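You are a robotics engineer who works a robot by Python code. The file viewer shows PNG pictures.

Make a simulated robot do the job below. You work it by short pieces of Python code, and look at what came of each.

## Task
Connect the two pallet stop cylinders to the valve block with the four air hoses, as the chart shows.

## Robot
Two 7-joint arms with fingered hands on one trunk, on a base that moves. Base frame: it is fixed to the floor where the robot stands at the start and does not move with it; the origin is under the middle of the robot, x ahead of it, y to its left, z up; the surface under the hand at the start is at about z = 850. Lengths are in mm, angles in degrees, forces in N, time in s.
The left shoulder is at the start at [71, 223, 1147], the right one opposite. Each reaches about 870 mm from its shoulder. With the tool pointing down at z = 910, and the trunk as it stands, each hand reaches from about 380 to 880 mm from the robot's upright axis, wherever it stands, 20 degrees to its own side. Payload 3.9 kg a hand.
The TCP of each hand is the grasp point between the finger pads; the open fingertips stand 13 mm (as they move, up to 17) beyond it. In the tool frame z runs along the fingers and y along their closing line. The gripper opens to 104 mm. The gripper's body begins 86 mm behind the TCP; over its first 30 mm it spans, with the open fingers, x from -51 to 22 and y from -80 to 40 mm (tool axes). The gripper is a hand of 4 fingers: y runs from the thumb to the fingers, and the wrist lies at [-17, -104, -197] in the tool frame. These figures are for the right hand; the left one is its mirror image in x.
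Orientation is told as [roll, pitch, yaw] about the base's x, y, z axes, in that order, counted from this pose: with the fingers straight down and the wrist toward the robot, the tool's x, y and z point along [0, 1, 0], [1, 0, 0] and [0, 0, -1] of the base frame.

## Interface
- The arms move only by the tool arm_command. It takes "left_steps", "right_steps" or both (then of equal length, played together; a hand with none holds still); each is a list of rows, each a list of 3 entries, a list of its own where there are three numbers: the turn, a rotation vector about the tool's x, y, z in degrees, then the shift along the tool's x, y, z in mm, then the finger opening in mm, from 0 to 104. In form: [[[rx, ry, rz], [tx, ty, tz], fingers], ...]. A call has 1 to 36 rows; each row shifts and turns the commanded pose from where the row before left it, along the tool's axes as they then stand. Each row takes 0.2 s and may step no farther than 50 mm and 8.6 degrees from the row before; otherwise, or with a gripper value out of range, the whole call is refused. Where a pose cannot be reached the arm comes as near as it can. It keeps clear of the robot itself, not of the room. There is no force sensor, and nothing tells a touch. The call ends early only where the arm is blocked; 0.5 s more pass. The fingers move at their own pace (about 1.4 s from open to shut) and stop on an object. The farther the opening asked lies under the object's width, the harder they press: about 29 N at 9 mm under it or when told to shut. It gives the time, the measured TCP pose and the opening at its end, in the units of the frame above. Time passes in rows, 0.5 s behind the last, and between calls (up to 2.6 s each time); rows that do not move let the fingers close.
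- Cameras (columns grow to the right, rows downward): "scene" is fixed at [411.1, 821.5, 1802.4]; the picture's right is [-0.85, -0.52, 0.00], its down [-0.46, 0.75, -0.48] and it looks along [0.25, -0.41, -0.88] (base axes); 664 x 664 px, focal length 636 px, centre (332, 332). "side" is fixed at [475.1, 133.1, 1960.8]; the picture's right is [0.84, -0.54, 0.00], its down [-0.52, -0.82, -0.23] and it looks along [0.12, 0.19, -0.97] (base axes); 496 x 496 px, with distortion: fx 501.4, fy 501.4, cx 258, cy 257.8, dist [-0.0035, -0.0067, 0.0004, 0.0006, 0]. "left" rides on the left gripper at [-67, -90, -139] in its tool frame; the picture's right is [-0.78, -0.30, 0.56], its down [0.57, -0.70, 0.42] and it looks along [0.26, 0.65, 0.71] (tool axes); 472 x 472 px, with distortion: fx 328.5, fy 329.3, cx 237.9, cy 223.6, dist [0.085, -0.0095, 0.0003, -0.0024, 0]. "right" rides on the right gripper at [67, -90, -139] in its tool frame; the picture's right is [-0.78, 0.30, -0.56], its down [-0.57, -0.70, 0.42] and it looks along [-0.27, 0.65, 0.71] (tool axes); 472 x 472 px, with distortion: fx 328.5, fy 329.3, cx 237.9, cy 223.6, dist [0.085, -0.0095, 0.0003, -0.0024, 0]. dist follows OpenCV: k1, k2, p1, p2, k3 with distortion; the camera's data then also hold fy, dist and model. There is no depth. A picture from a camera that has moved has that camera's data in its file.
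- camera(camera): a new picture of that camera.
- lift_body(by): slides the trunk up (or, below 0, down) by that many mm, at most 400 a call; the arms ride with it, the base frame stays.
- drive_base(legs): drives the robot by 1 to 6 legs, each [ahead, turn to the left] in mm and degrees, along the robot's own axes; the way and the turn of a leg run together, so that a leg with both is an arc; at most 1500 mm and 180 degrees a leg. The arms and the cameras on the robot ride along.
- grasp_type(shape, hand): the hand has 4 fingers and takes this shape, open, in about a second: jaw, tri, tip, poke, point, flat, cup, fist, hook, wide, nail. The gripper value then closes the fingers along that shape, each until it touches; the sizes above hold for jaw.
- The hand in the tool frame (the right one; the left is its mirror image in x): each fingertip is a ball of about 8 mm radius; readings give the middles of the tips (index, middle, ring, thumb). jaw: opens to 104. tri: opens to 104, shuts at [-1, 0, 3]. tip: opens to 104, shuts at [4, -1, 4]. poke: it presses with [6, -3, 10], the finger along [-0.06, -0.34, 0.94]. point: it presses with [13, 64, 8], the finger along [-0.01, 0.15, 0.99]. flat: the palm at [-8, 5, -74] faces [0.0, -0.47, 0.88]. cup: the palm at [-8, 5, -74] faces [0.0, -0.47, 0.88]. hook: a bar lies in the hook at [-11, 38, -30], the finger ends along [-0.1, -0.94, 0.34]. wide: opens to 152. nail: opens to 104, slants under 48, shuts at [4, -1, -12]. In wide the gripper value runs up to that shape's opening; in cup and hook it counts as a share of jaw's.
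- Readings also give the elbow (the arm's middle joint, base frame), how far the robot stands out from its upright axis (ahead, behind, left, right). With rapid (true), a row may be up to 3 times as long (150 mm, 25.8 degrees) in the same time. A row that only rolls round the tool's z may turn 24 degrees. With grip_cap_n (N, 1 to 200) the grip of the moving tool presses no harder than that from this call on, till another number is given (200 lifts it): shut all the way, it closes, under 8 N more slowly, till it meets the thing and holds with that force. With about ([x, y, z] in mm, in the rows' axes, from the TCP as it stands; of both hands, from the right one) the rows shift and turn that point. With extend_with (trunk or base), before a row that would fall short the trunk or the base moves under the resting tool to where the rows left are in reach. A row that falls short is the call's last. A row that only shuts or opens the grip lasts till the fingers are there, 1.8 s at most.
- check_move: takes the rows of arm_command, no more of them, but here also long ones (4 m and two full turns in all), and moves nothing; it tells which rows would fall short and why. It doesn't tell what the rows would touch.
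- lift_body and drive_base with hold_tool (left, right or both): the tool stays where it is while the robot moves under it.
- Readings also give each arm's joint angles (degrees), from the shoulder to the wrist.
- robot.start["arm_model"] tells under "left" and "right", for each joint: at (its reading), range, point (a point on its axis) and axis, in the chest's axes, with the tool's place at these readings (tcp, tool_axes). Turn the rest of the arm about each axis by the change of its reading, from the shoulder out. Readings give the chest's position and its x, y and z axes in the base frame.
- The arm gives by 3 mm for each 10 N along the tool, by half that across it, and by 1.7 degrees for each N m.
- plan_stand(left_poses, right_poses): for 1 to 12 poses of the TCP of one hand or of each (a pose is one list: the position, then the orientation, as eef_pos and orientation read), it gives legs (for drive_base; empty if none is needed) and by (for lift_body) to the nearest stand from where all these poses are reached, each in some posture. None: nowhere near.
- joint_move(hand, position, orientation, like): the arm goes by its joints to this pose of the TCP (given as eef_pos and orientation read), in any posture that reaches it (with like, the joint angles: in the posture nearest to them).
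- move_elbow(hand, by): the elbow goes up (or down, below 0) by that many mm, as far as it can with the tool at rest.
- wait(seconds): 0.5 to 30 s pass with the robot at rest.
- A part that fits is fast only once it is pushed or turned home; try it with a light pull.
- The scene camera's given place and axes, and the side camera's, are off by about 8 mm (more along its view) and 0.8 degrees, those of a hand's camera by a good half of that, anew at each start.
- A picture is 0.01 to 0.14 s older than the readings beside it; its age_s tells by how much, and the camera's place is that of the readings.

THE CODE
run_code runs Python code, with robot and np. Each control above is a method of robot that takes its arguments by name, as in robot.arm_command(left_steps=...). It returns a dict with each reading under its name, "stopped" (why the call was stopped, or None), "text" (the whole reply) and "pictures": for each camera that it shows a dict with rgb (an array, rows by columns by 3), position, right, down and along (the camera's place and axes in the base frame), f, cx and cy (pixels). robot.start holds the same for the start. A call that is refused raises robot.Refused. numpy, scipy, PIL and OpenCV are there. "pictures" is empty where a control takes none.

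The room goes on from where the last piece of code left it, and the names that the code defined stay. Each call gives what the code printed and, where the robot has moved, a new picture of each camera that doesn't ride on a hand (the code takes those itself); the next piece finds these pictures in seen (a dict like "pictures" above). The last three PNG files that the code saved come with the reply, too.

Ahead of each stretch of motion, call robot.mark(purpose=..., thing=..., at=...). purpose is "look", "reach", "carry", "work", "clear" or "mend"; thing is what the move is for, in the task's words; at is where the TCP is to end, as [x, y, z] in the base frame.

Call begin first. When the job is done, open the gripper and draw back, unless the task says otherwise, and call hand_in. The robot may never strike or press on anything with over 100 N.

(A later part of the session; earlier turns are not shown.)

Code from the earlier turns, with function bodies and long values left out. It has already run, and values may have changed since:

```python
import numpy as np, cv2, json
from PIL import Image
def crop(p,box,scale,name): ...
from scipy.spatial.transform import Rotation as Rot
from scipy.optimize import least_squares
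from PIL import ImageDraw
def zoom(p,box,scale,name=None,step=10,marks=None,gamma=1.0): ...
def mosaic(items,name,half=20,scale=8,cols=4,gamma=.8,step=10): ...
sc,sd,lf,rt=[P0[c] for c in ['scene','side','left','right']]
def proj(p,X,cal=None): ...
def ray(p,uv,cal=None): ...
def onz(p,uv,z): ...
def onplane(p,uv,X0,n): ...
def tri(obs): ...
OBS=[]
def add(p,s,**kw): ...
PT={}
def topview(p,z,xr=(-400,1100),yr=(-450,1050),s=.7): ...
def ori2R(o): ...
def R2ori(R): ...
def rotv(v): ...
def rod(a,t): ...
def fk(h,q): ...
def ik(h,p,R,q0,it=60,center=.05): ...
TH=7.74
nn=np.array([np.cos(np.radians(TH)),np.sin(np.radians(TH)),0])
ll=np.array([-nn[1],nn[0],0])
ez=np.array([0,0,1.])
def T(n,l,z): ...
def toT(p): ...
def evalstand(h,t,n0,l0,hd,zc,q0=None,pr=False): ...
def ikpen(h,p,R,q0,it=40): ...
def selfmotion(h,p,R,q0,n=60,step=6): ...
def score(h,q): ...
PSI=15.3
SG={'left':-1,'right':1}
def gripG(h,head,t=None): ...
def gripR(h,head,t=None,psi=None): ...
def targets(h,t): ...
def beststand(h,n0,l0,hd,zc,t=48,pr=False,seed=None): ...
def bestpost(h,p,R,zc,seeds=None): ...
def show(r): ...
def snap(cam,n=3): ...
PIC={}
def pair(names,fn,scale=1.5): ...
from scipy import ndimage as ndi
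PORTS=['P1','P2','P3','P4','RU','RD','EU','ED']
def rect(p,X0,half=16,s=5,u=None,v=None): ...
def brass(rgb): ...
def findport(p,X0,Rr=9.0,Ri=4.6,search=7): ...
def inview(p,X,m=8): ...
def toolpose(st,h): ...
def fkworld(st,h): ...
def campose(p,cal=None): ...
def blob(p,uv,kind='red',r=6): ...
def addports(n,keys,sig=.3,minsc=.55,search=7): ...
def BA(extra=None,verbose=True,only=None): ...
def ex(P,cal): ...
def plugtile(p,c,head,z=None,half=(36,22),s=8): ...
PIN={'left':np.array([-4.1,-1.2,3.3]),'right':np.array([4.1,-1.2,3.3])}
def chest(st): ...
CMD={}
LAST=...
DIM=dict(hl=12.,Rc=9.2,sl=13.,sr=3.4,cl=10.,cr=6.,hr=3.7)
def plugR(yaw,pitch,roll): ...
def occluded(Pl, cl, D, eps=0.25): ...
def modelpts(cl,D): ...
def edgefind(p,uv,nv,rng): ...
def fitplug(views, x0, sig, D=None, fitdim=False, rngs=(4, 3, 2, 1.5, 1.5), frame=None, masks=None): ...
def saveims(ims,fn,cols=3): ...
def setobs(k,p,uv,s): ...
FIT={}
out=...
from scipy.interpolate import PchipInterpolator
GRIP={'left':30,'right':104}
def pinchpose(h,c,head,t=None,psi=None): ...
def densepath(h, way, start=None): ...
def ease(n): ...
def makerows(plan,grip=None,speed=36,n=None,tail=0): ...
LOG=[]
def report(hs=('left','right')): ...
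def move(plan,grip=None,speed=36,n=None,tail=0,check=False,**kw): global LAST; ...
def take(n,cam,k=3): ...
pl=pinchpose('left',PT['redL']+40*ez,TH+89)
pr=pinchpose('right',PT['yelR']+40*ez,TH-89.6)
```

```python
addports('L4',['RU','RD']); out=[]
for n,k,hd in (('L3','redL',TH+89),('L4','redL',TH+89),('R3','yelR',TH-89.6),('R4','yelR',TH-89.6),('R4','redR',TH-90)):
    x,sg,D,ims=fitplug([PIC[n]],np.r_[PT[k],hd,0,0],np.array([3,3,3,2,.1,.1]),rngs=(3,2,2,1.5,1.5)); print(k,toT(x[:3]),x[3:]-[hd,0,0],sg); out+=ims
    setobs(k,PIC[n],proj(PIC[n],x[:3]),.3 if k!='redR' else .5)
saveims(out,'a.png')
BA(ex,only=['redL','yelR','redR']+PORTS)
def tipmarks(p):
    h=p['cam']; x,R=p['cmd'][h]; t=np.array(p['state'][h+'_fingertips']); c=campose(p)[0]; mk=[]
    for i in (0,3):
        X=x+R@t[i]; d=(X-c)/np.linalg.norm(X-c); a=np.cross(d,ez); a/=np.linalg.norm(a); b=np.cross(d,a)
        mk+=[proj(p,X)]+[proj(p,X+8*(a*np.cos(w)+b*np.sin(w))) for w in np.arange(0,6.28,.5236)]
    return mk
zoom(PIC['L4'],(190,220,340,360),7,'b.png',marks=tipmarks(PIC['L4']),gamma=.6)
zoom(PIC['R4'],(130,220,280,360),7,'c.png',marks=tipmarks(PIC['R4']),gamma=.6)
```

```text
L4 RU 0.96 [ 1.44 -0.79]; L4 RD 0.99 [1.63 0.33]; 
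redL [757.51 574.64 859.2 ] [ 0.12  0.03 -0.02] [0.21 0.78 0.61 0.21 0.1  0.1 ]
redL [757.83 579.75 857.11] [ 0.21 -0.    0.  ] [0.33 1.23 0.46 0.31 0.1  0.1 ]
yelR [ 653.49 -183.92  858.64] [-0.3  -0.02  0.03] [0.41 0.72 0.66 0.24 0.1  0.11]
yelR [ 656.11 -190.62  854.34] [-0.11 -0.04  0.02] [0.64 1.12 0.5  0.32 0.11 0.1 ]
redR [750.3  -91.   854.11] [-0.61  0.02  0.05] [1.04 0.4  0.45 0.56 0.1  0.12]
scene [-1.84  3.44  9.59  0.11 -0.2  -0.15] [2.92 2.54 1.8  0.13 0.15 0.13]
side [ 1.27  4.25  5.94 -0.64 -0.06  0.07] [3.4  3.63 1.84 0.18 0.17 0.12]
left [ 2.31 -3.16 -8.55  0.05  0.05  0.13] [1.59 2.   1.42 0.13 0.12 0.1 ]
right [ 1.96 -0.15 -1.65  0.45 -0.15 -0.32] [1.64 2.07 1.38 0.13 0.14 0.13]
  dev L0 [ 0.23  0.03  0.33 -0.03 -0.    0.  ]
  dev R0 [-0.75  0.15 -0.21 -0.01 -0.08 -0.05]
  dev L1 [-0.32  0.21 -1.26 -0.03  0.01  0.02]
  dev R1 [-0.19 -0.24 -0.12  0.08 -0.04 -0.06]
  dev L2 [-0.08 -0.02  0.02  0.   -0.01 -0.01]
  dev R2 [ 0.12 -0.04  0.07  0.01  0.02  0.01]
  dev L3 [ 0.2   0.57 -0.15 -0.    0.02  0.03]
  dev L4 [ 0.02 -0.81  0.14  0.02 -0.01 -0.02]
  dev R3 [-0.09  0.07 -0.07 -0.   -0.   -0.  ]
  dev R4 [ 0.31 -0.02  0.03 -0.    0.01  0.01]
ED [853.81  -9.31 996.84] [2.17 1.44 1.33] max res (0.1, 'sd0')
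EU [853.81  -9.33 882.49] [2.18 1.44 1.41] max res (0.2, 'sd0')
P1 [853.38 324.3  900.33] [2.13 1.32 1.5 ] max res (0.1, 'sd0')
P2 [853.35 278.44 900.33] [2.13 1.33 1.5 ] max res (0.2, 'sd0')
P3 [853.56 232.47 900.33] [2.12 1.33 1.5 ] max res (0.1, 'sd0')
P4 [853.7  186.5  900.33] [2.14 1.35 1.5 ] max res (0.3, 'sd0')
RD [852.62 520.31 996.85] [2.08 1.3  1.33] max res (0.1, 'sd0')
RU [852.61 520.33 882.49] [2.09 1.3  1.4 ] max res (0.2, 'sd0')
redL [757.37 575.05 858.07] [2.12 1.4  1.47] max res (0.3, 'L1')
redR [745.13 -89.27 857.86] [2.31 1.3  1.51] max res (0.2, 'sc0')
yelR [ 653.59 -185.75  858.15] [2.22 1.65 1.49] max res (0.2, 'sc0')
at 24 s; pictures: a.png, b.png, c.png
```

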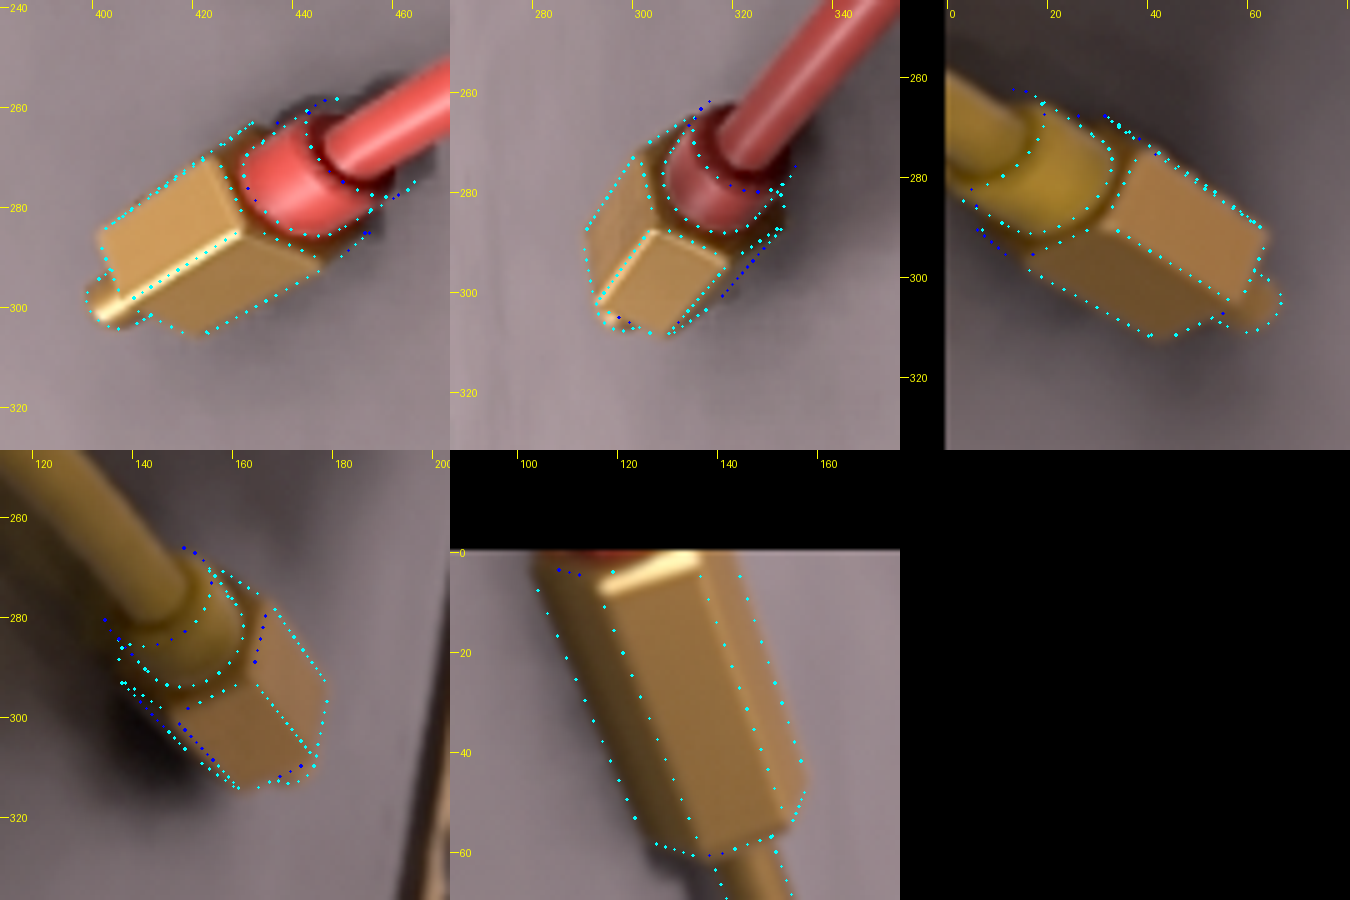

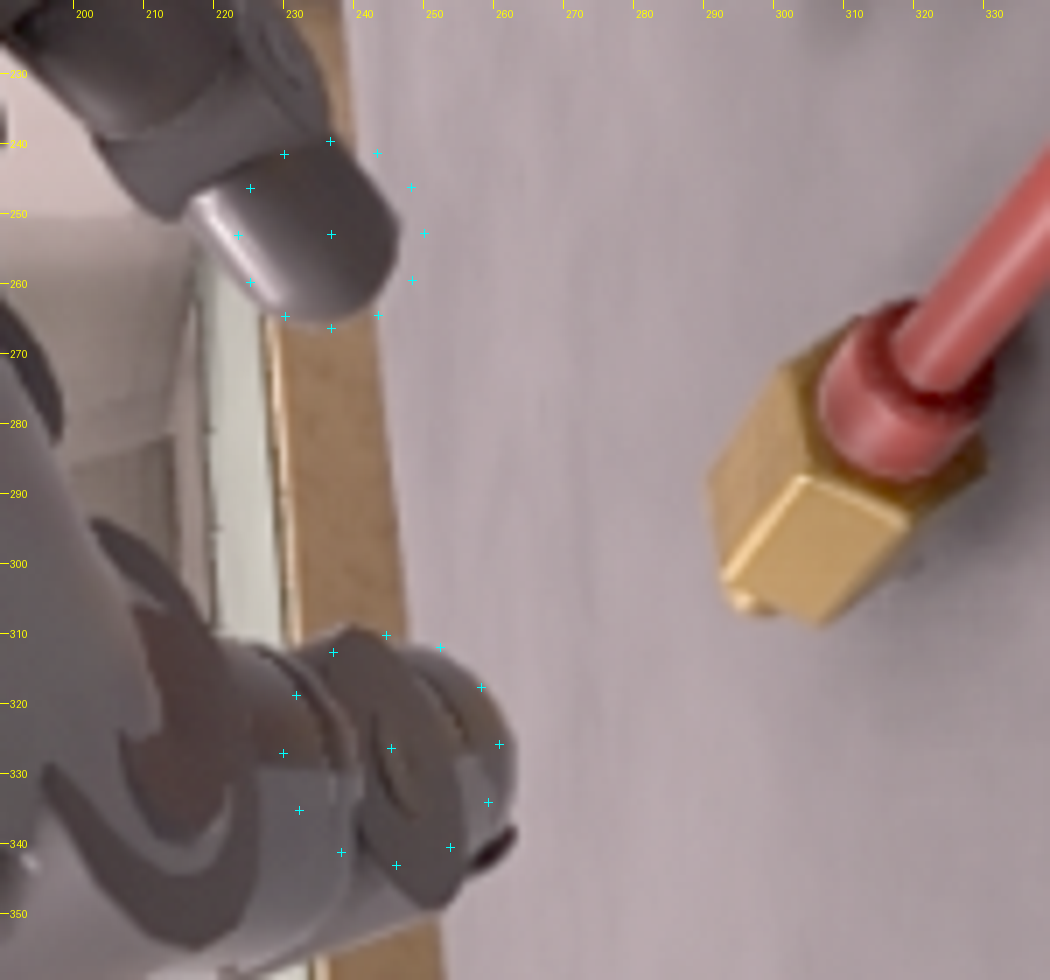

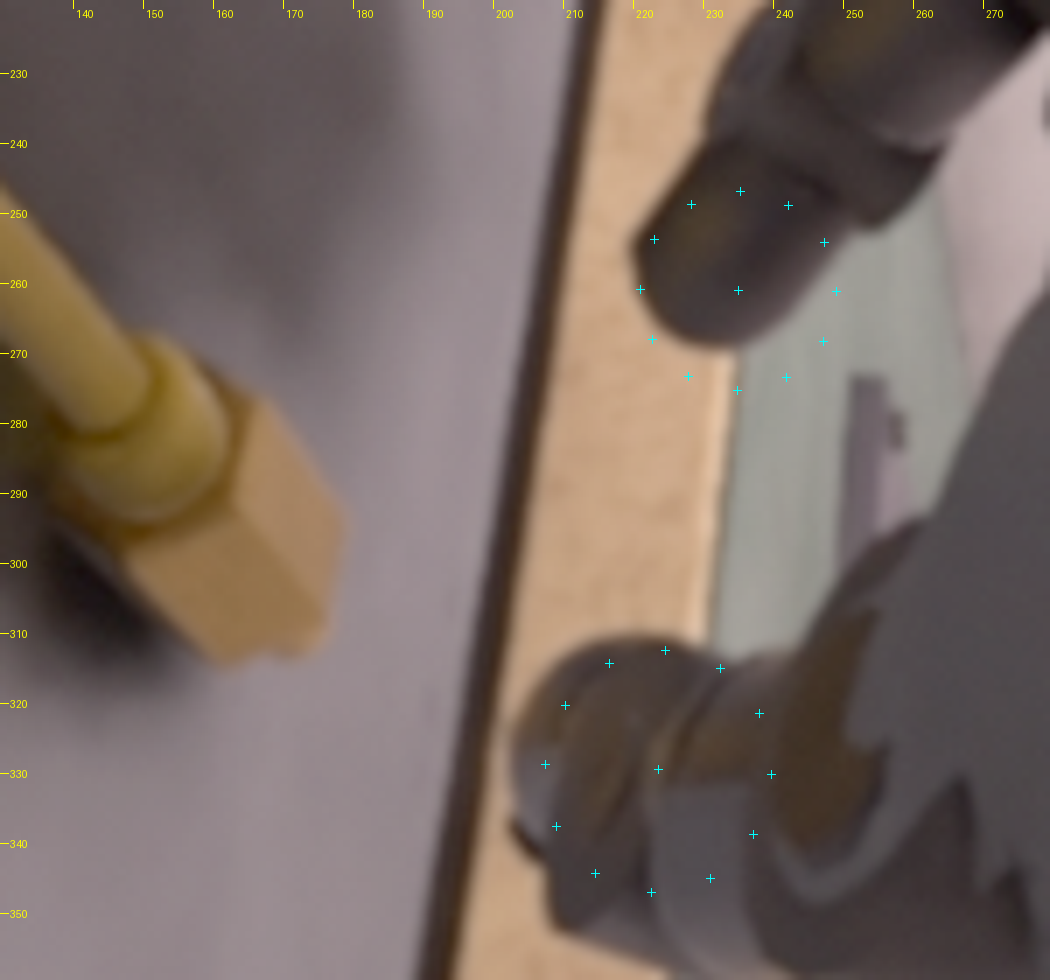

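```python
DIM.update(Rc=8.66,cr=5.6)
for n in ['L3','L4','R3','R4']:
    p=PIC[n]; h=p['cam']; x,R=toolpose(p['state'],h); xf,Rf=fkworld(p['state'],h); xc,Rc=p['cmd'][h]
    print(n,'read',(p['position']-x)@R,'fk',(p['position']-xf)@Rf,'cmd',(p['position']-xc)@Rc,'| read-cmd',toT(x-xc),'fk-cmd',toT(xf-xc),np.degrees(Rot.from_matrix(Rf@Rc.T).as_rotvec()),np.degrees(Rot.from_matrix(R@Rc.T).as_rotvec()), p['state']['chest position'])
    print('    cam rot in cmd tool',np.degrees(Rot.from_matrix(Rc.T@p['Rn']).as_rotvec()),'in read tool',np.degrees(Rot.from_matrix(R.T@p['Rn']).as_rotvec()))
```

```text
L3 read [ -67.04  -89.95 -139.78] fk [ -68.24  -89.61 -139.42] cmd [ -67.35  -90.54 -139.01] | read-cmd [-0.27  0.29 -0.11] fk-cmd [-1.05  0.8   0.93] [ 0.24 -0.06 -0.01] [ 0.24 -0.02 -0.07] [99.6, 275.1, 1326.9]
    cam rot in cmd tool [ -36.39  -47.04 -139.77] in read tool [ -36.1   -46.94 -139.92]
L4 read [ -66.28  -91.35 -138.03] fk [ -66.87  -90.04 -139.01] cmd [ -66.69  -91.8  -138.09] | read-cmd [-0.4  -0.23  0.4 ] fk-cmd [-1.7   0.67  0.15] [ 0.36  0.09 -0.02] [ 0.24 -0.02  0.03] [99.8, 275.1, 1326.8]
    cam rot in cmd tool [ -36.32  -46.99 -139.74] in read tool [ -35.99  -47.   -139.82]
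R3 read [  67.3   -89.59 -137.97] fk [  68.31  -87.96 -139.2 ] cmd [  67.48  -90.06 -138.9 ] | read-cmd [0.   1.11 0.21] fk-cmd [-1.53  0.01 -0.57] [0.16 0.08 0.26] [0.07 0.01 0.15] [99.6, 275.1, 1326.9]
    cam rot in cmd tool [-35.82  47.29 139.73] in read tool [-35.95  47.13 139.79]
R4 read [  68.73  -89.87 -139.81] fk [  68.98  -88.62 -138.86] cmd [  69.87  -88.68 -138.44] | read-cmd [ 1.24 -0.59 -1.44] fk-cmd [-0.16  0.16 -1.12] [ 0.03  0.06 -0.11] [-0.03  0.01 -0.07] [99.8, 275.1, 1326.8]
    cam rot in cmd tool [-36.09  46.82 139.84] in read tool [-36.04  46.91 139.82]
at 24 s; pictures: none, as the robot has not moved
```

```python
def orth(R): u,s,vt=np.linalg.svd(R); return u@vt
def rawcam(p):
    if 'raw' not in p: p['raw']=(np.array(p['position'],float),orth(np.array([p['right'],p['down'],p['along']]).T))
    return p['raw']
MOUNT={}
for h in SG:
    ps=[p for n,p in PIC.items() if p['cam']==h and n!='L0b']; T_=[];R_=[]
    for p in ps:
        x,R=toolpose(p['state'],h); c,Rc=rawcam(p); T_.append((c-x)@R); R_.append(R.T@Rc)
    MOUNT[h]=(np.mean(T_,0),orth(np.mean(R_,0))); print(h,MOUNT[h][0],np.std(T_,0))
def fuse(p,usecmd=True):
    h=p['cam']; c,Rc=rawcam(p); x,R=toolpose(p['state'],h); m,Rm=MOUNT[h]
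    Rt=orth(R+Rc@Rm.T); xs=[x,c-Rt@m]
    if usecmd and 'cmd' in p: xs+=[p['cmd'][h][0]]*2
    xt=np.mean(xs,0); p['tool']=(xt,Rt); p['position']=xt+Rt@m; p['Rn']=Rt@Rm; p['dev']=np.zeros(6)
    p['devs']=p.get('devs',.6 if usecmd and 'cmd' in p else .8)
for n,p in PIC.items():
    if p['cam'] in SG: fuse(p)
def take(n,cam,k=3,usecmd=True):
    PIC[n]=p=snap(cam,k); p['name']=n; p['cmd']={h:(CMD[h][0].copy(),CMD[h][1].copy()) for h in CMD}
    if cam in SG: fuse(p,usecmd)
    return p
def toolpic(p):
    # the same picture with its camera given in the tool frame
    q={k:v for k,v in p.items() if k not in('dev','name')}; q['position'],q['Rn']=MOUNT[p['cam']]; return q
TIPOBS=[(toolpic(PIC['L4']),np.array([(233.3,252.4),(247.5,327.7)])),(toolpic(PIC['R4']),np.array([(233.5,255.3),(218.5,326.5)]))]
ex0=ex
def ex(P,cal):
    r=list(ex0(P,cal)); e=[]
    for q,uv in TIPOBS:
        t=np.array(q['state'][q['cam']+'_fingertips'])[[0,3]]; e.append((proj(q,t,cal)-uv).mean(0))
    r+=list(e[0]/1.5)+list(e[1]/1.5)+[(e[0][0]+e[1][0])/.8,(e[0][1]-e[1][1])/.8]
    return r
out=[]
for n,k,hd in (('L3','redL',TH+89),('L4','redL',TH+89),('R3','yelR',TH-89.6),('R4','yelR',TH-89.6)):
    x,sg,D,ims=fitplug([PIC[n]],np.r_[PT[k],hd,0,0],np.array([3,3,3,2,.1,.1]),rngs=(3,2,2,1.5,1.5)); print(k,toT(x[:3]),x[3:]-[hd,0,0],sg); out+=ims
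    setobs(k,PIC[n],proj(PIC[n],x[:3]),.3)
BA(ex,only=['redL','yelR','redR']+PORTS)
for q,uv in TIPOBS: print(proj(q,np.array(q['state'][q['cam']+'_fingertips'])[[0,3]])-uv)
```

```text
left [ -66.57  -90.34 -139.02] [0.43 0.77 0.62]
right [  68.19  -88.75 -139.04] [0.65 1.02 0.66]
redL [757.05 573.21 859.67] [ 0.02 -0.   -2.  ] [0.24 0.87 0.69 0.21 0.1  0.81]
redL [757.84 575.92 858.11] [ 0.06 -0.03 -0.  ] [0.32 1.17 0.44 0.31 0.1  0.1 ]
yelR [ 652.73 -182.18  861.46] [-0.21 -0.04  0.04] [0.49 0.84 0.78 0.26 0.11 0.11]
yelR [ 652.86 -183.12  859.32] [-0.18 -0.01 -0.  ] [0.55 0.99 0.44 0.28 0.1  0.1 ]
scene [-1.23  3.45  9.88  0.15 -0.18 -0.18] [2.61 2.35 1.63 0.12 0.14 0.09]
side [ 1.16  5.11  4.92 -0.66 -0.04  0.05] [3.29 3.61 1.55 0.18 0.17 0.08]
left [ 2.78 -2.94 -9.52  0.08  0.07  0.13] [0.7  0.7  0.91 0.11 0.09 0.08]
right [ 2.35  1.79 -1.97  0.53 -0.11 -0.34] [0.7  0.66 0.87 0.11 0.1  0.09]
  dev L0 [ 0.52 -0.07  0.43 -0.03  0.02  0.02]
  dev R0 [-0.2  -0.18  0.08  0.01 -0.02 -0.01]
  dev L1 [ 0.09 -0.06 -0.82  0.01  0.05  0.04]
  dev R1 [-0.22  0.02 -0.28  0.04 -0.05 -0.03]
  dev L2 [-0.12  0.02  0.06 -0.   -0.01 -0.  ]
  dev R2 [ 0.02 -0.09  0.03  0.01  0.    0.  ]
  dev L3 [-0.12  0.08 -0.18  0.   -0.    0.  ]
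  dev L4 [-0.   -0.12  0.1   0.   -0.   -0.  ]
  dev R4 [-0.1  -0.08  0.01  0.   -0.   -0.  ]
  dev R3 [-0.    0.1  -0.02 -0.   -0.   -0.  ]
ED [853.46 -10.78 996.54] [0.97 0.7  0.65] max res (0.2, 'sd0')
EU [853.45 -10.81 882.37] [0.98 0.72 0.69] max res (0.2, 'sd0')
P1 [852.77 323.17 900.2 ] [0.94 0.74 0.87] max res (0.1, 'sd0')
P2 [852.77 277.28 900.2 ] [0.95 0.73 0.87] max res (0.2, 'sd0')
P3 [852.99 231.28 900.2 ] [0.93 0.71 0.87] max res (0.1, 'sd0')
P4 [853.16 185.27 900.2 ] [0.95 0.71 0.87] max res (0.3, 'sd0')
RD [851.91 519.26 996.54] [0.79 0.78 0.65] max res (0.2, 'sd0')
RU [851.88 519.26 882.37] [0.8  0.79 0.69] max res (0.2, 'sd0')
redL [756.8  573.9  858.16] [0.74 0.92 0.73] max res (0.2, 'sc0')
redR [744.78 -90.74 858.2 ] [1.13 0.73 0.79] max res (0.3, 'sc0')
yelR [ 652.96 -187.38  858.21] [0.86 0.98 0.77] max res (0.2, 'sc0')
[[ 3.02  1.25]
 [-2.52 -0.88]]
[[-1.53  2.08]
 [ 1.68 -1.54]]
at 24 s; pictures: none, as the robot has not moved
```

```python
def hv(hd): return np.array([np.cos(np.radians(hd)),np.sin(np.radians(hd)),0])
HD={'left':TH+89.05,'right':TH-89.8}
cl=PT['redL']-1.3*hv(HD['left']); cr=PT['yelR']-2.3*hv(HD['right']); cl[2]=cr[2]=859.2
move({'left':[pinchpose('left',cl,HD['left'])],'right':[pinchpose('right',cr,HD['right'])]},n=6)
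take('L5','left'); take('R5','right')
def plugmarks(p,c,hd):
    return [proj(p,c+hv(hd)*u) for u in (-22.5,-12,0,12,25)]
a=zoom(PIC['L5'],(180,220,310,360),5,None,marks=plugmarks(PIC['L5'],PT['redL'],HD['left']),gamma=.6)
b=zoom(PIC['R5'],(160,220,290,360),5,None,marks=plugmarks(PIC['R5'],PT['yelR'],HD['right']),gamma=.6)
saveims([np.array(a),np.array(b)],'a.png')
```

```text
left pinch [756.63 572.93 860.72] err [-0.15  0.3   1.52] [ 0.24 -0.02 -0.02] w 27.8 tips [-9.5, 21.1, 4.1] [0.9, -23.6, 3.2] q [ 30.  25. -56.  62. -26. -76.  60.]
right pinch [ 654.02 -184.17  859.82] err [1.07 0.91 0.62] [-0.03  0.01  0.13] w 31.6 tips [8.9, 22.8, 4.0] [-0.6, -24.0, 3.2] q [  6.  52. -47.  89. -26. -73.  66.]
t 25.3 stopped None
at 25 s; pictures: scene, side, a.png
```

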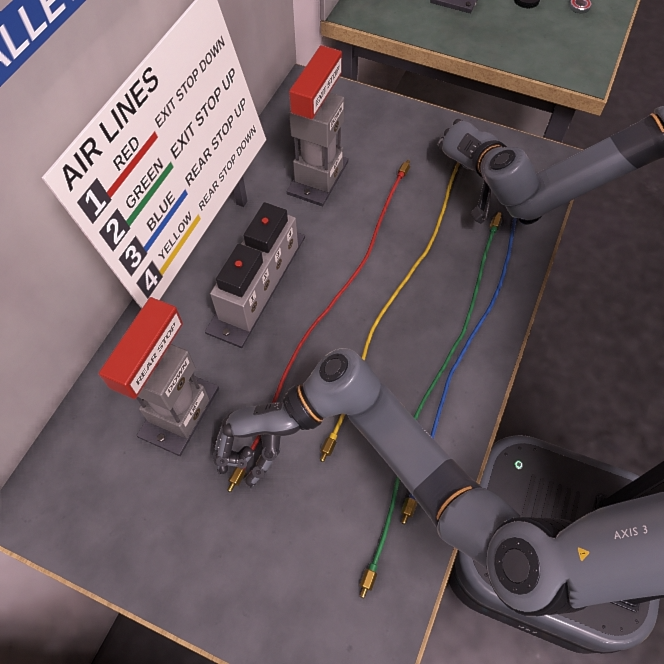

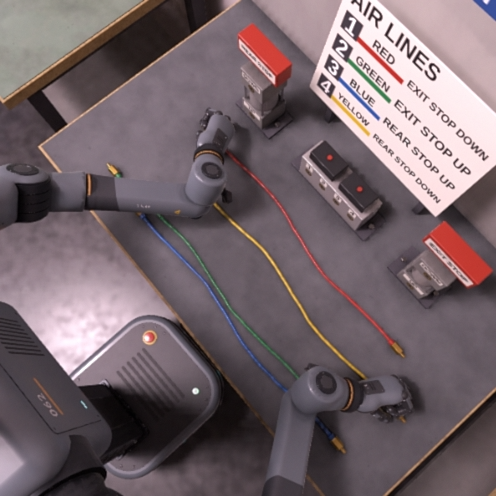

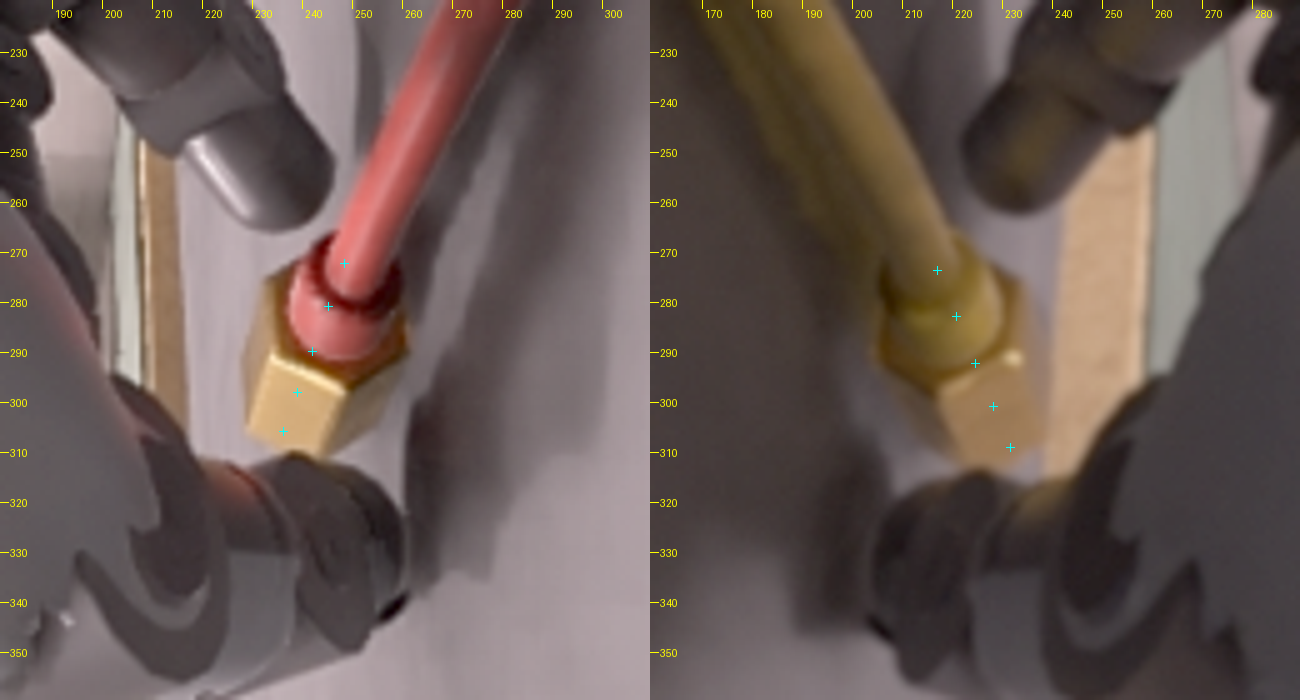

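```python
GR={h:gripR(h,0) for h in SG}   # tool axes in the plug-aligned hand frame (x forward, y left, z up), origin at the pinch
def handpic(p):
    h=p['cam']; q={k:v for k,v in p.items() if k not in('dev','name')}; m,Rm=MOUNT[h]
    q['position']=GR[h]@(m-PIN[h]); q['Rn']=GR[h]@Rm; return q
def thumbmask(p):
    f=p['rgb'].astype(float); sat=(f.max(-1)-f.min(-1))/(f.max(-1)+10); col=ndi.gaussian_filter(sat,.7)>.3
    dark=(f.max(-1)<95)&~col; Y,X=np.mgrid[:472,:472]
    th=ndi.binary_opening(dark&(Y>285),iterations=3)
    return ~ndi.binary_dilation(th,iterations=3)
def tipsH(st,h): return (np.array(st[h+'_fingertips'])[[0,3]]-PIN[h])@GR[h].T
out=[]
for n,x0 in (('L5',[1.3,0,-2,0,0,0]),('R5',[2.3,0,-1.5,0,0,0])):
    p=PIC[n]; x,sg,D,ims=fitplug([handpic(p)],x0,np.array([2,3,3,2,.3,.5]),rngs=(3,2,2,1.5,1.5),masks=[thumbmask(p)]); print(n,x,sg); print(tipsH(p['state'],p['cam'])); out+=ims; FIT[n]=x
saveims(out,'a.png')
```

```text
L5 [ 2.01  0.41 -2.49 -0.05  0.14  0.31] [1.23 0.48 0.21 0.46 0.25 0.53]
[[  1.05 -22.93  -0.03]
 [ -0.8   22.93  -0.74]]
R5 [ 5.47  0.64 -2.98  0.49  0.15  0.03] [1.8  0.72 0.36 0.49 0.27 0.48]
[[  1.66  24.42   0.8 ]
 [ -1.07 -23.23  -1.04]]
at 25 s; pictures: a.png
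```

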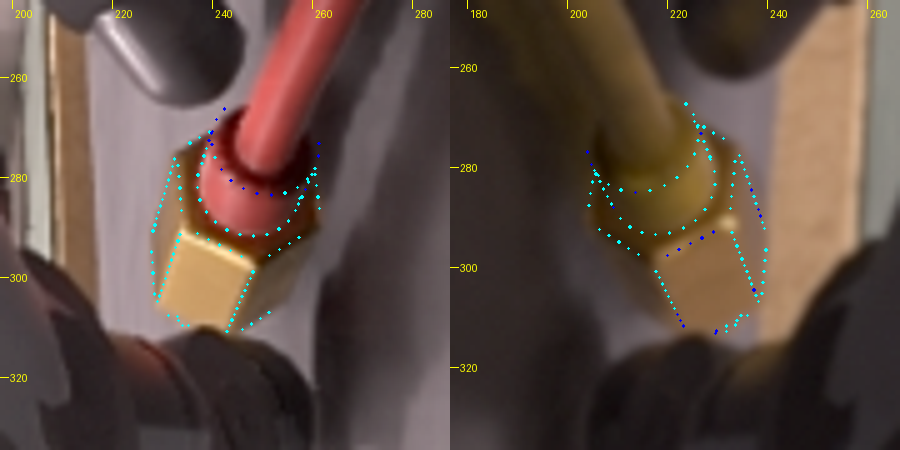

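```python
q=handpic(PIC['L4']); print(campose(q)[0],tipsH(PIC['L4']['state'],'left'))
for nm,uv in (('thumb low',(263.3,330)),('nail',(263.5,339)),('thumb in',(249,312)),('knuckle',(252,349.5)),('index low',(246.5,253)),('index in',(235,265.7)),('index up',(217,248))):
    print(nm,[onplane(q,uv,[x,0,0],np.array([1.,0,0])) for x in (-6,0,6)])
zoom(take('sc5','scene'),(205,400,305,500),9,'a.png',gamma=.7)
```

```text
[-171.63   72.58   31.79] [[  1.05 -22.93  -0.03]
 [ -1.33  21.51  -0.58]]
thumb low [array([-6.  , 24.88, -8.96]), array([  0.  ,  23.15, -10.43]), array([  6.  ,  21.42, -11.91])]
nail [array([-6.  , 29.23, -8.47]), array([ 0.  , 27.66, -9.93]), array([  6.  ,  26.09, -11.39])]
thumb in [array([-6.  , 15.45, -2.57]), array([ 0.  , 13.38, -3.81]), array([ 6.  , 11.31, -5.06])]
knuckle [array([-6.  , 33.84, -2.1 ]), array([ 0.  , 32.44, -3.32]), array([ 6.  , 31.03, -4.55])]
index low [array([ -6.  , -19.42,  -4.79]), array([  0.  , -22.75,  -6.12]), array([  6.  , -26.09,  -7.44])]
index in [array([ -6.  , -11.31,   2.67]), array([  0.  , -14.35,   1.61]), array([  6.  , -17.39,   0.56])]
index up [array([ -6.  , -22.86,  12.32]), array([  0.  , -26.32,  11.62]), array([  6.  , -29.78,  10.91])]
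at 25 s; pictures: a.png
```

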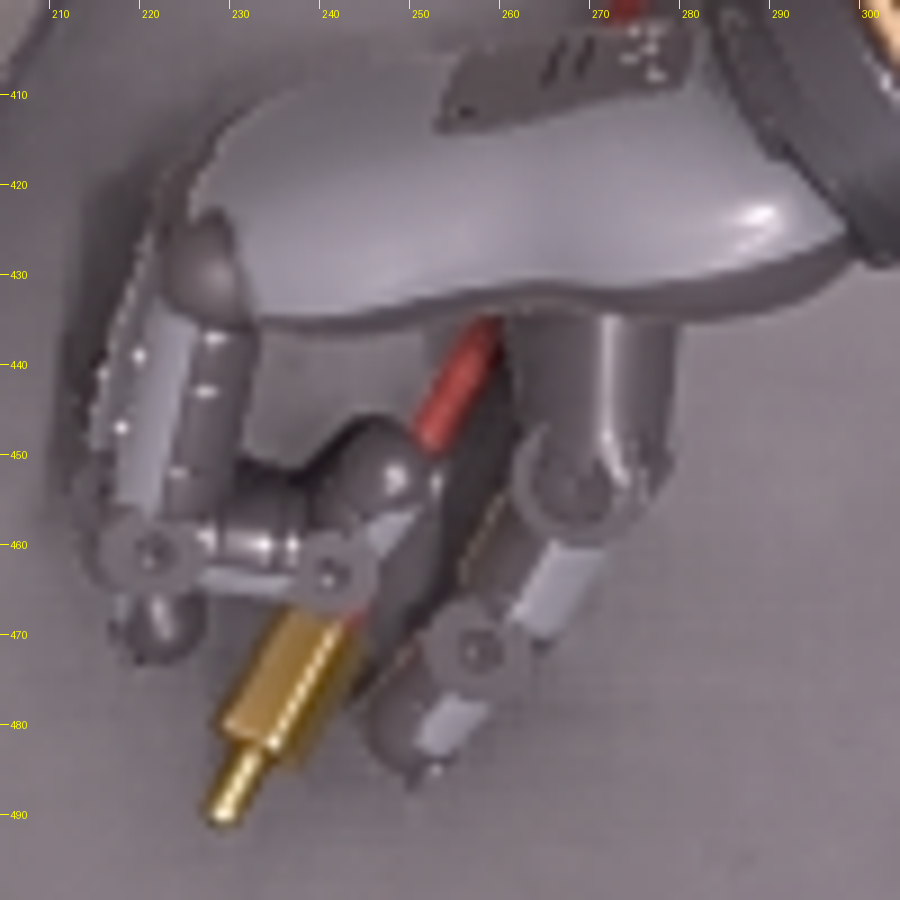

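```python
ROLL=6.
def gripR(h,head,t=None,psi=None,pitch=0.):
    R=gripG(h,0,t)@rotv([0,0,SG[h]*(PSI if psi is None else psi)])
    return rotv([0,0,head])@rotv([0,-pitch,0])@rotv([-SG[h]*ROLL,0,0])@R
GR={h:gripR(h,0) for h in SG}
for h in SG: print(h,tipsH(LAST,h))
cl[2]=cr[2]=859.3
robot.mark(purpose='reach',thing='red air hose left end and yellow air hose right end',at=cr.round().tolist())
rows,ends=makerows({'left':[pinchpose('left',cl,HD['left'])],'right':[pinchpose('right',cr,HD['right'])]},n=3)
for h in rows: rows[h]+=[[[0,0,0],[0,0,0],g] for g in (22,14,0,0)]
LAST=robot.arm_command(left_steps=rows['left'],right_steps=rows['right'])
for h in rows: CMD[h]=ends[h]; GRIP[h]=0
report()
take('L6','left',usecmd=False); take('R6','right',usecmd=False)
for h in SG: print(h,tipsH(LAST,h))
a=zoom(PIC['L6'],(180,220,310,360),5,None,gamma=.6)
b=zoom(PIC['R6'],(160,220,290,360),5,None,gamma=.6)
saveims([np.array(a),np.array(b)],'a.png')
zoom(take('sc6','scene'),(205,400,305,500),8,'b.png',gamma=.7)
```

```text
left [[  1.05 -22.81  -2.43]
 [ -0.8   22.88   1.66]]
right [[  1.66  24.37  -1.76]
 [ -1.07 -23.21   1.4 ]]
left pinch [756.43 570.88 863.05] err [-0.39 -1.75  3.76] [ 0.38 -0.4  -0.08] w 8.4 tips [-7.0, 6.3, 2.7] [5.3, -6.7, 0.3] q [ 32.  25. -56.  62. -20. -77.  53.]
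right pinch [ 651.91 -185.98  860.45] err [-1.05 -0.9   1.16] [-0.05 -0.09  0.07] w 8.1 tips [6.2, -7.3, -3.2] [-3.9, 4.4, -4.6] q [  7.  52. -47.  90. -20. -74.  58.]
t 28.5 stopped None
left [[-0.99 -7.93 -1.04]
 [ 2.87  6.94  8.44]]
right [[-7.26 -5.13  2.2 ]
 [ 0.28  4.54 11.71]]
at 29 s; pictures: scene, side, a.png, b.png
```

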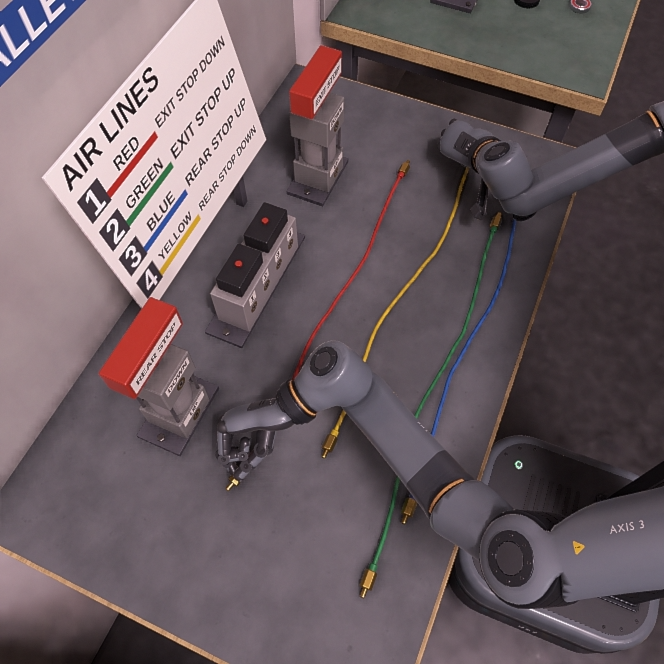

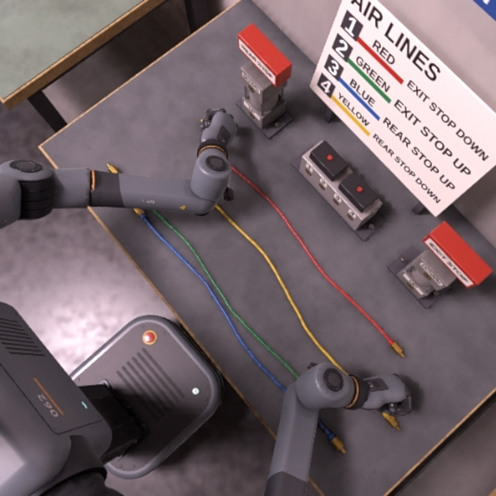

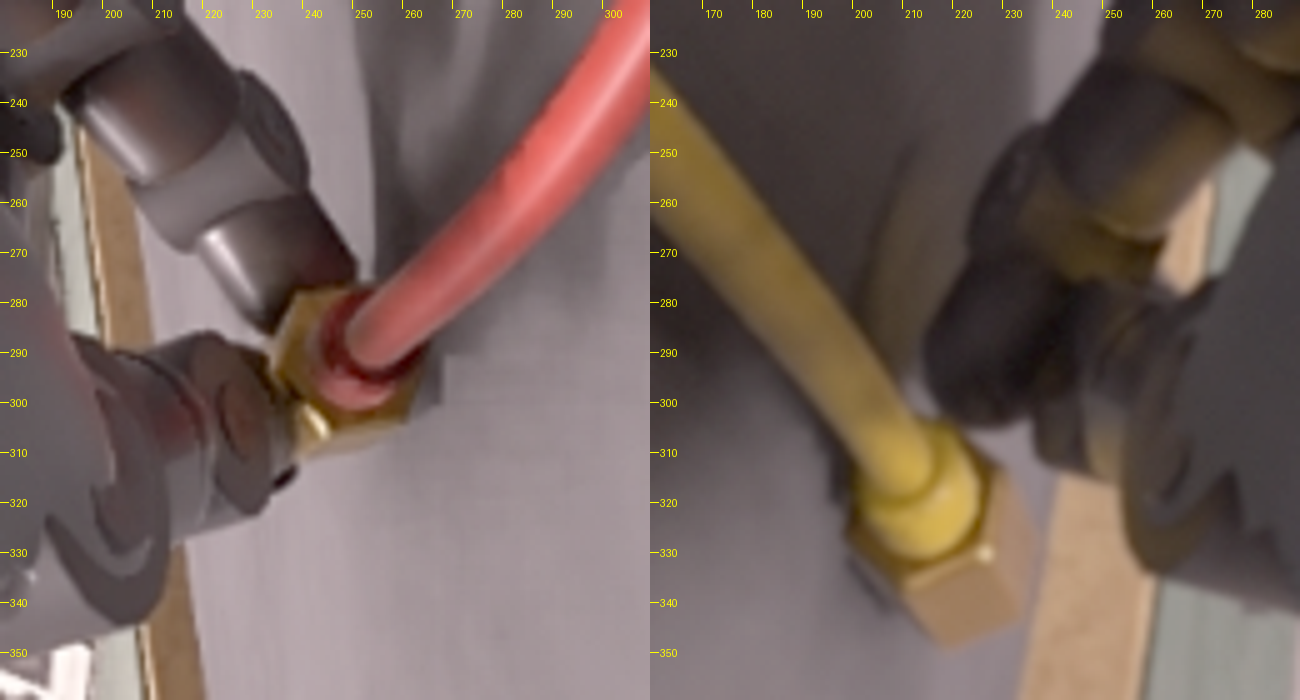

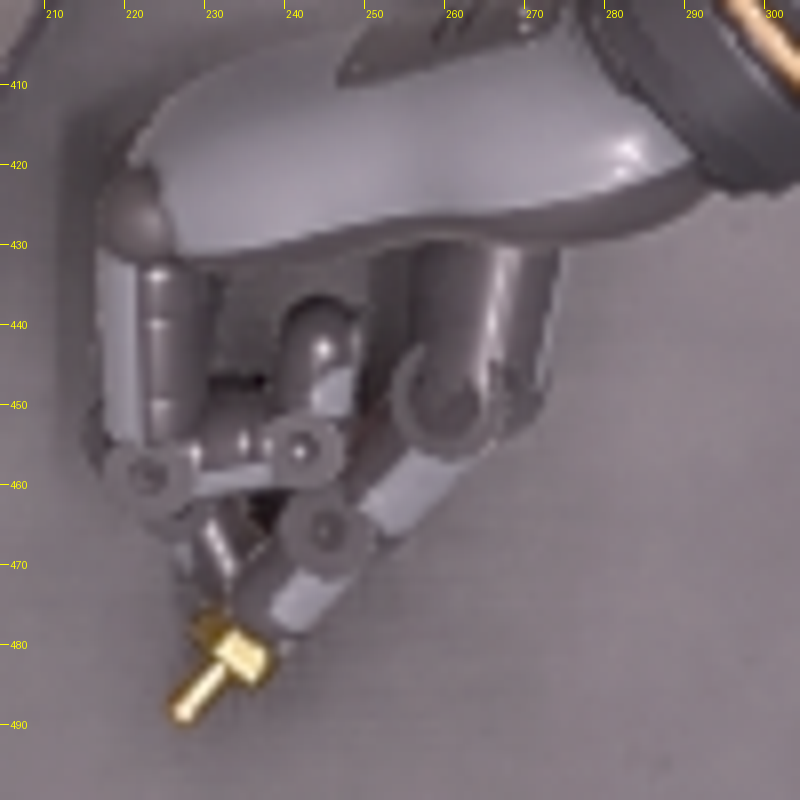

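```python
robot.mark(purpose='mend',thing='red and yellow air hose ends (pinch slipped)',at=(cr+30*ez).round().tolist())
move({'left':[pinchpose('left',cl+30*ez,HD['left'])],'right':[pinchpose('right',cr+30*ez-10*nn,HD['right'])]},grip={'left':lambda u:30 if u>.2 else 14,'right':lambda u:30 if u>.4 else 0},n=5,tail=1)
take('L7','left'); take('R7','right'); pair(['L7','R7'],'a.png')
for h in SG: print(h,tipsH(LAST,h))
take('sc7','scene'); take('sd7','side')
```

```text
left pinch [757.51 573.13 890.25] err [0.73 0.52 0.96] [ 0.07 -0.08 -0.2 ] w 29.5 tips [-9.8, 22.1, 3.7] [0.9, -24.6, 3.4] q [ 32.  27. -54.  68. -19. -80.  50.]
right pinch [ 643.7  -185.47  890.26] err [ 0.75 -0.39  0.96] [0.05 0.   0.18] w 29.2 tips [8.9, 21.7, 3.6] [-0.6, -22.7, 3.0] q [  5.  56. -45.  97. -18. -77.  57.]
t 30.2 stopped None
left [[  0.73 -23.87  -2.29]
 [ -0.83  23.87   1.43]]
right [[  1.17  23.32  -1.6 ]
 [ -0.99 -21.93   1.65]]
at 30 s; pictures: scene, side, a.png
```

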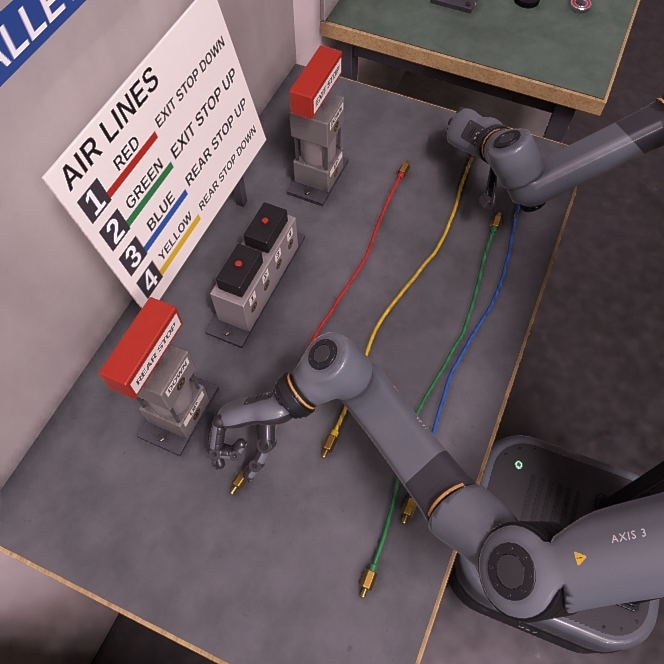

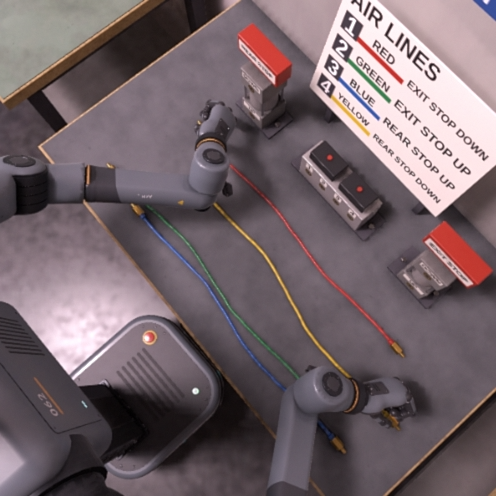

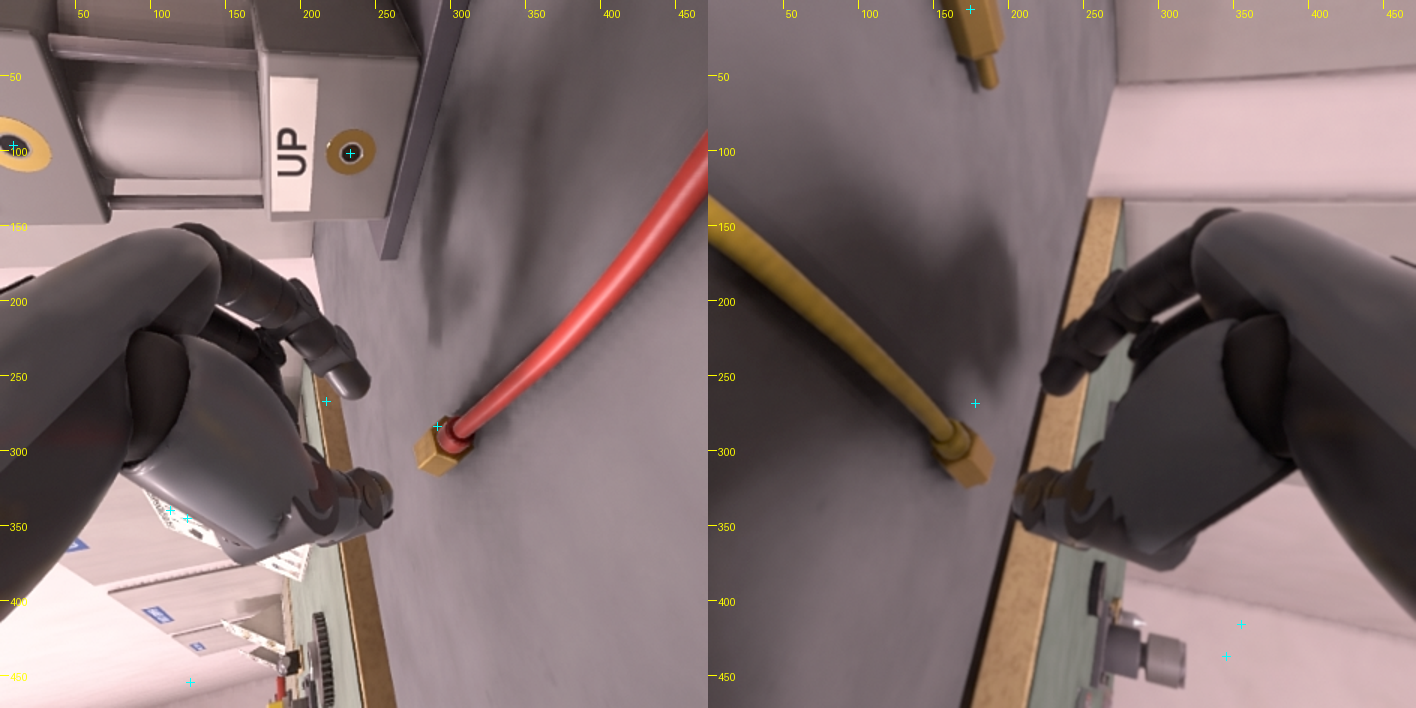

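```python
ZP=858.2
def grads(p):
    if 'gx' not in p:
        f=np.sqrt(p['rgb'].astype(np.float32)); m=f.mean(-1,keepdims=True); f=np.concatenate([m*1.2,(f-m)*2],-1)
        p['gx']=ndi.gaussian_filter(f,(.8,.8,0),order=(0,1,0)); p['gy']=ndi.gaussian_filter(f,(.8,.8,0),order=(1,0,0))
        p['br']=ndi.gaussian_filter(np.clip((brass(p['rgb'])-.12)/.1,0,1),.7).astype(np.float32)
    return p['gx'],p['gy']
def searchplug(views,x0,span=(14,14),step=1.,yaws=(-12,-8,-4,0,4,8,12),pitches=(0,),rolls=(0,),axes=None,masks=None):
    best=[]; a,b=axes if axes is not None else (nn,ll)
    A,B_=np.meshgrid(np.arange(-span[0],span[0]+.01,step),np.arange(-span[1],span[1]+.01,step)); off=A.reshape(-1,1)*a+B_.reshape(-1,1)*b
    for dy in yaws:
      for dp in pitches:
       for dr in rolls:
        ang=np.array(x0[3:6])+[dy,dp,dr]; R=plugR(*ang); tot=0
        for vi,p in enumerate(views):
            gx,gy=grads(p); cl_=(campose(p)[0]-x0[:3])@R; Pl,Tl=modelpts(cl_,DIM); v=~occluded(Pl,cl_,DIM); Pl,Tl=Pl[v],Tl[v]
            X=x0[:3]+Pl@R.T; t=proj(p,X+.1*Tl@R.T)-proj(p,X); t/=np.linalg.norm(t,axis=1)[:,None]+1e-9
            uv=proj(p,X[None]+off[:,None]).astype(np.float32)
            g=cv2.remap(gx,uv[...,0],uv[...,1],cv2.INTER_LINEAR)*(-t[None,:,1,None])+cv2.remap(gy,uv[...,0],uv[...,1],cv2.INTER_LINEAR)*t[None,:,0,None]
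            g=np.minimum(np.linalg.norm(g,axis=-1),.9)*np.clip(cv2.remap(ndi.maximum_filter(p['br'],5),uv[...,0],uv[...,1],cv2.INTER_LINEAR)+.3,0,1)
            if masks and masks[vi] is not None: g=g*cv2.remap(masks[vi].astype(np.float32),uv[...,0],uv[...,1],cv2.INTER_NEAREST)
            tot=tot+g.mean(1)*(1 if p['cam'] in SG else .5)
        i=tot.argmax(); best.append((tot[i],np.r_[x0[:3]+off[i],ang]))
    return max(best,key=lambda b:b[0])[1]
def locate(k,views,c0,hd,span=(12,12),yaws=(-12,-8,-4,0,4,8,12),sz=.4):
    c0=np.array([c0[0],c0[1],ZP]); x=searchplug(views,np.r_[c0,hd,0,0],span,1.,yaws)
    x,sg,D,ims=fitplug(views,x,np.array([3,3,sz,3,.3,1]),rngs=(2,1.5,1.5)); print(k,toT(x[:3]),x[3:]-[TH,0,0],sg)
    LOC[k]=x; return ims
LOC={}
ims=locate('redL',[PIC['L7'],PIC['sc7']],PT['redL']-6*nn,TH+85)
ims+=locate('yelR',[PIC['R7'],PIC['sd7']],PT['yelR']-18*nn,TH-90)
saveims(ims,'a.png',2)
```

```text
redL [749.6  576.95 857.74] [82.33  0.08 -3.28] [0.08 0.19 0.11 0.31 0.24 0.68]
yelR [ 634.15 -192.46  857.85] [-89.13   0.17   0.11] [0.12 0.21 0.12 0.28 0.26 0.55]
at 30 s; pictures: a.png
```

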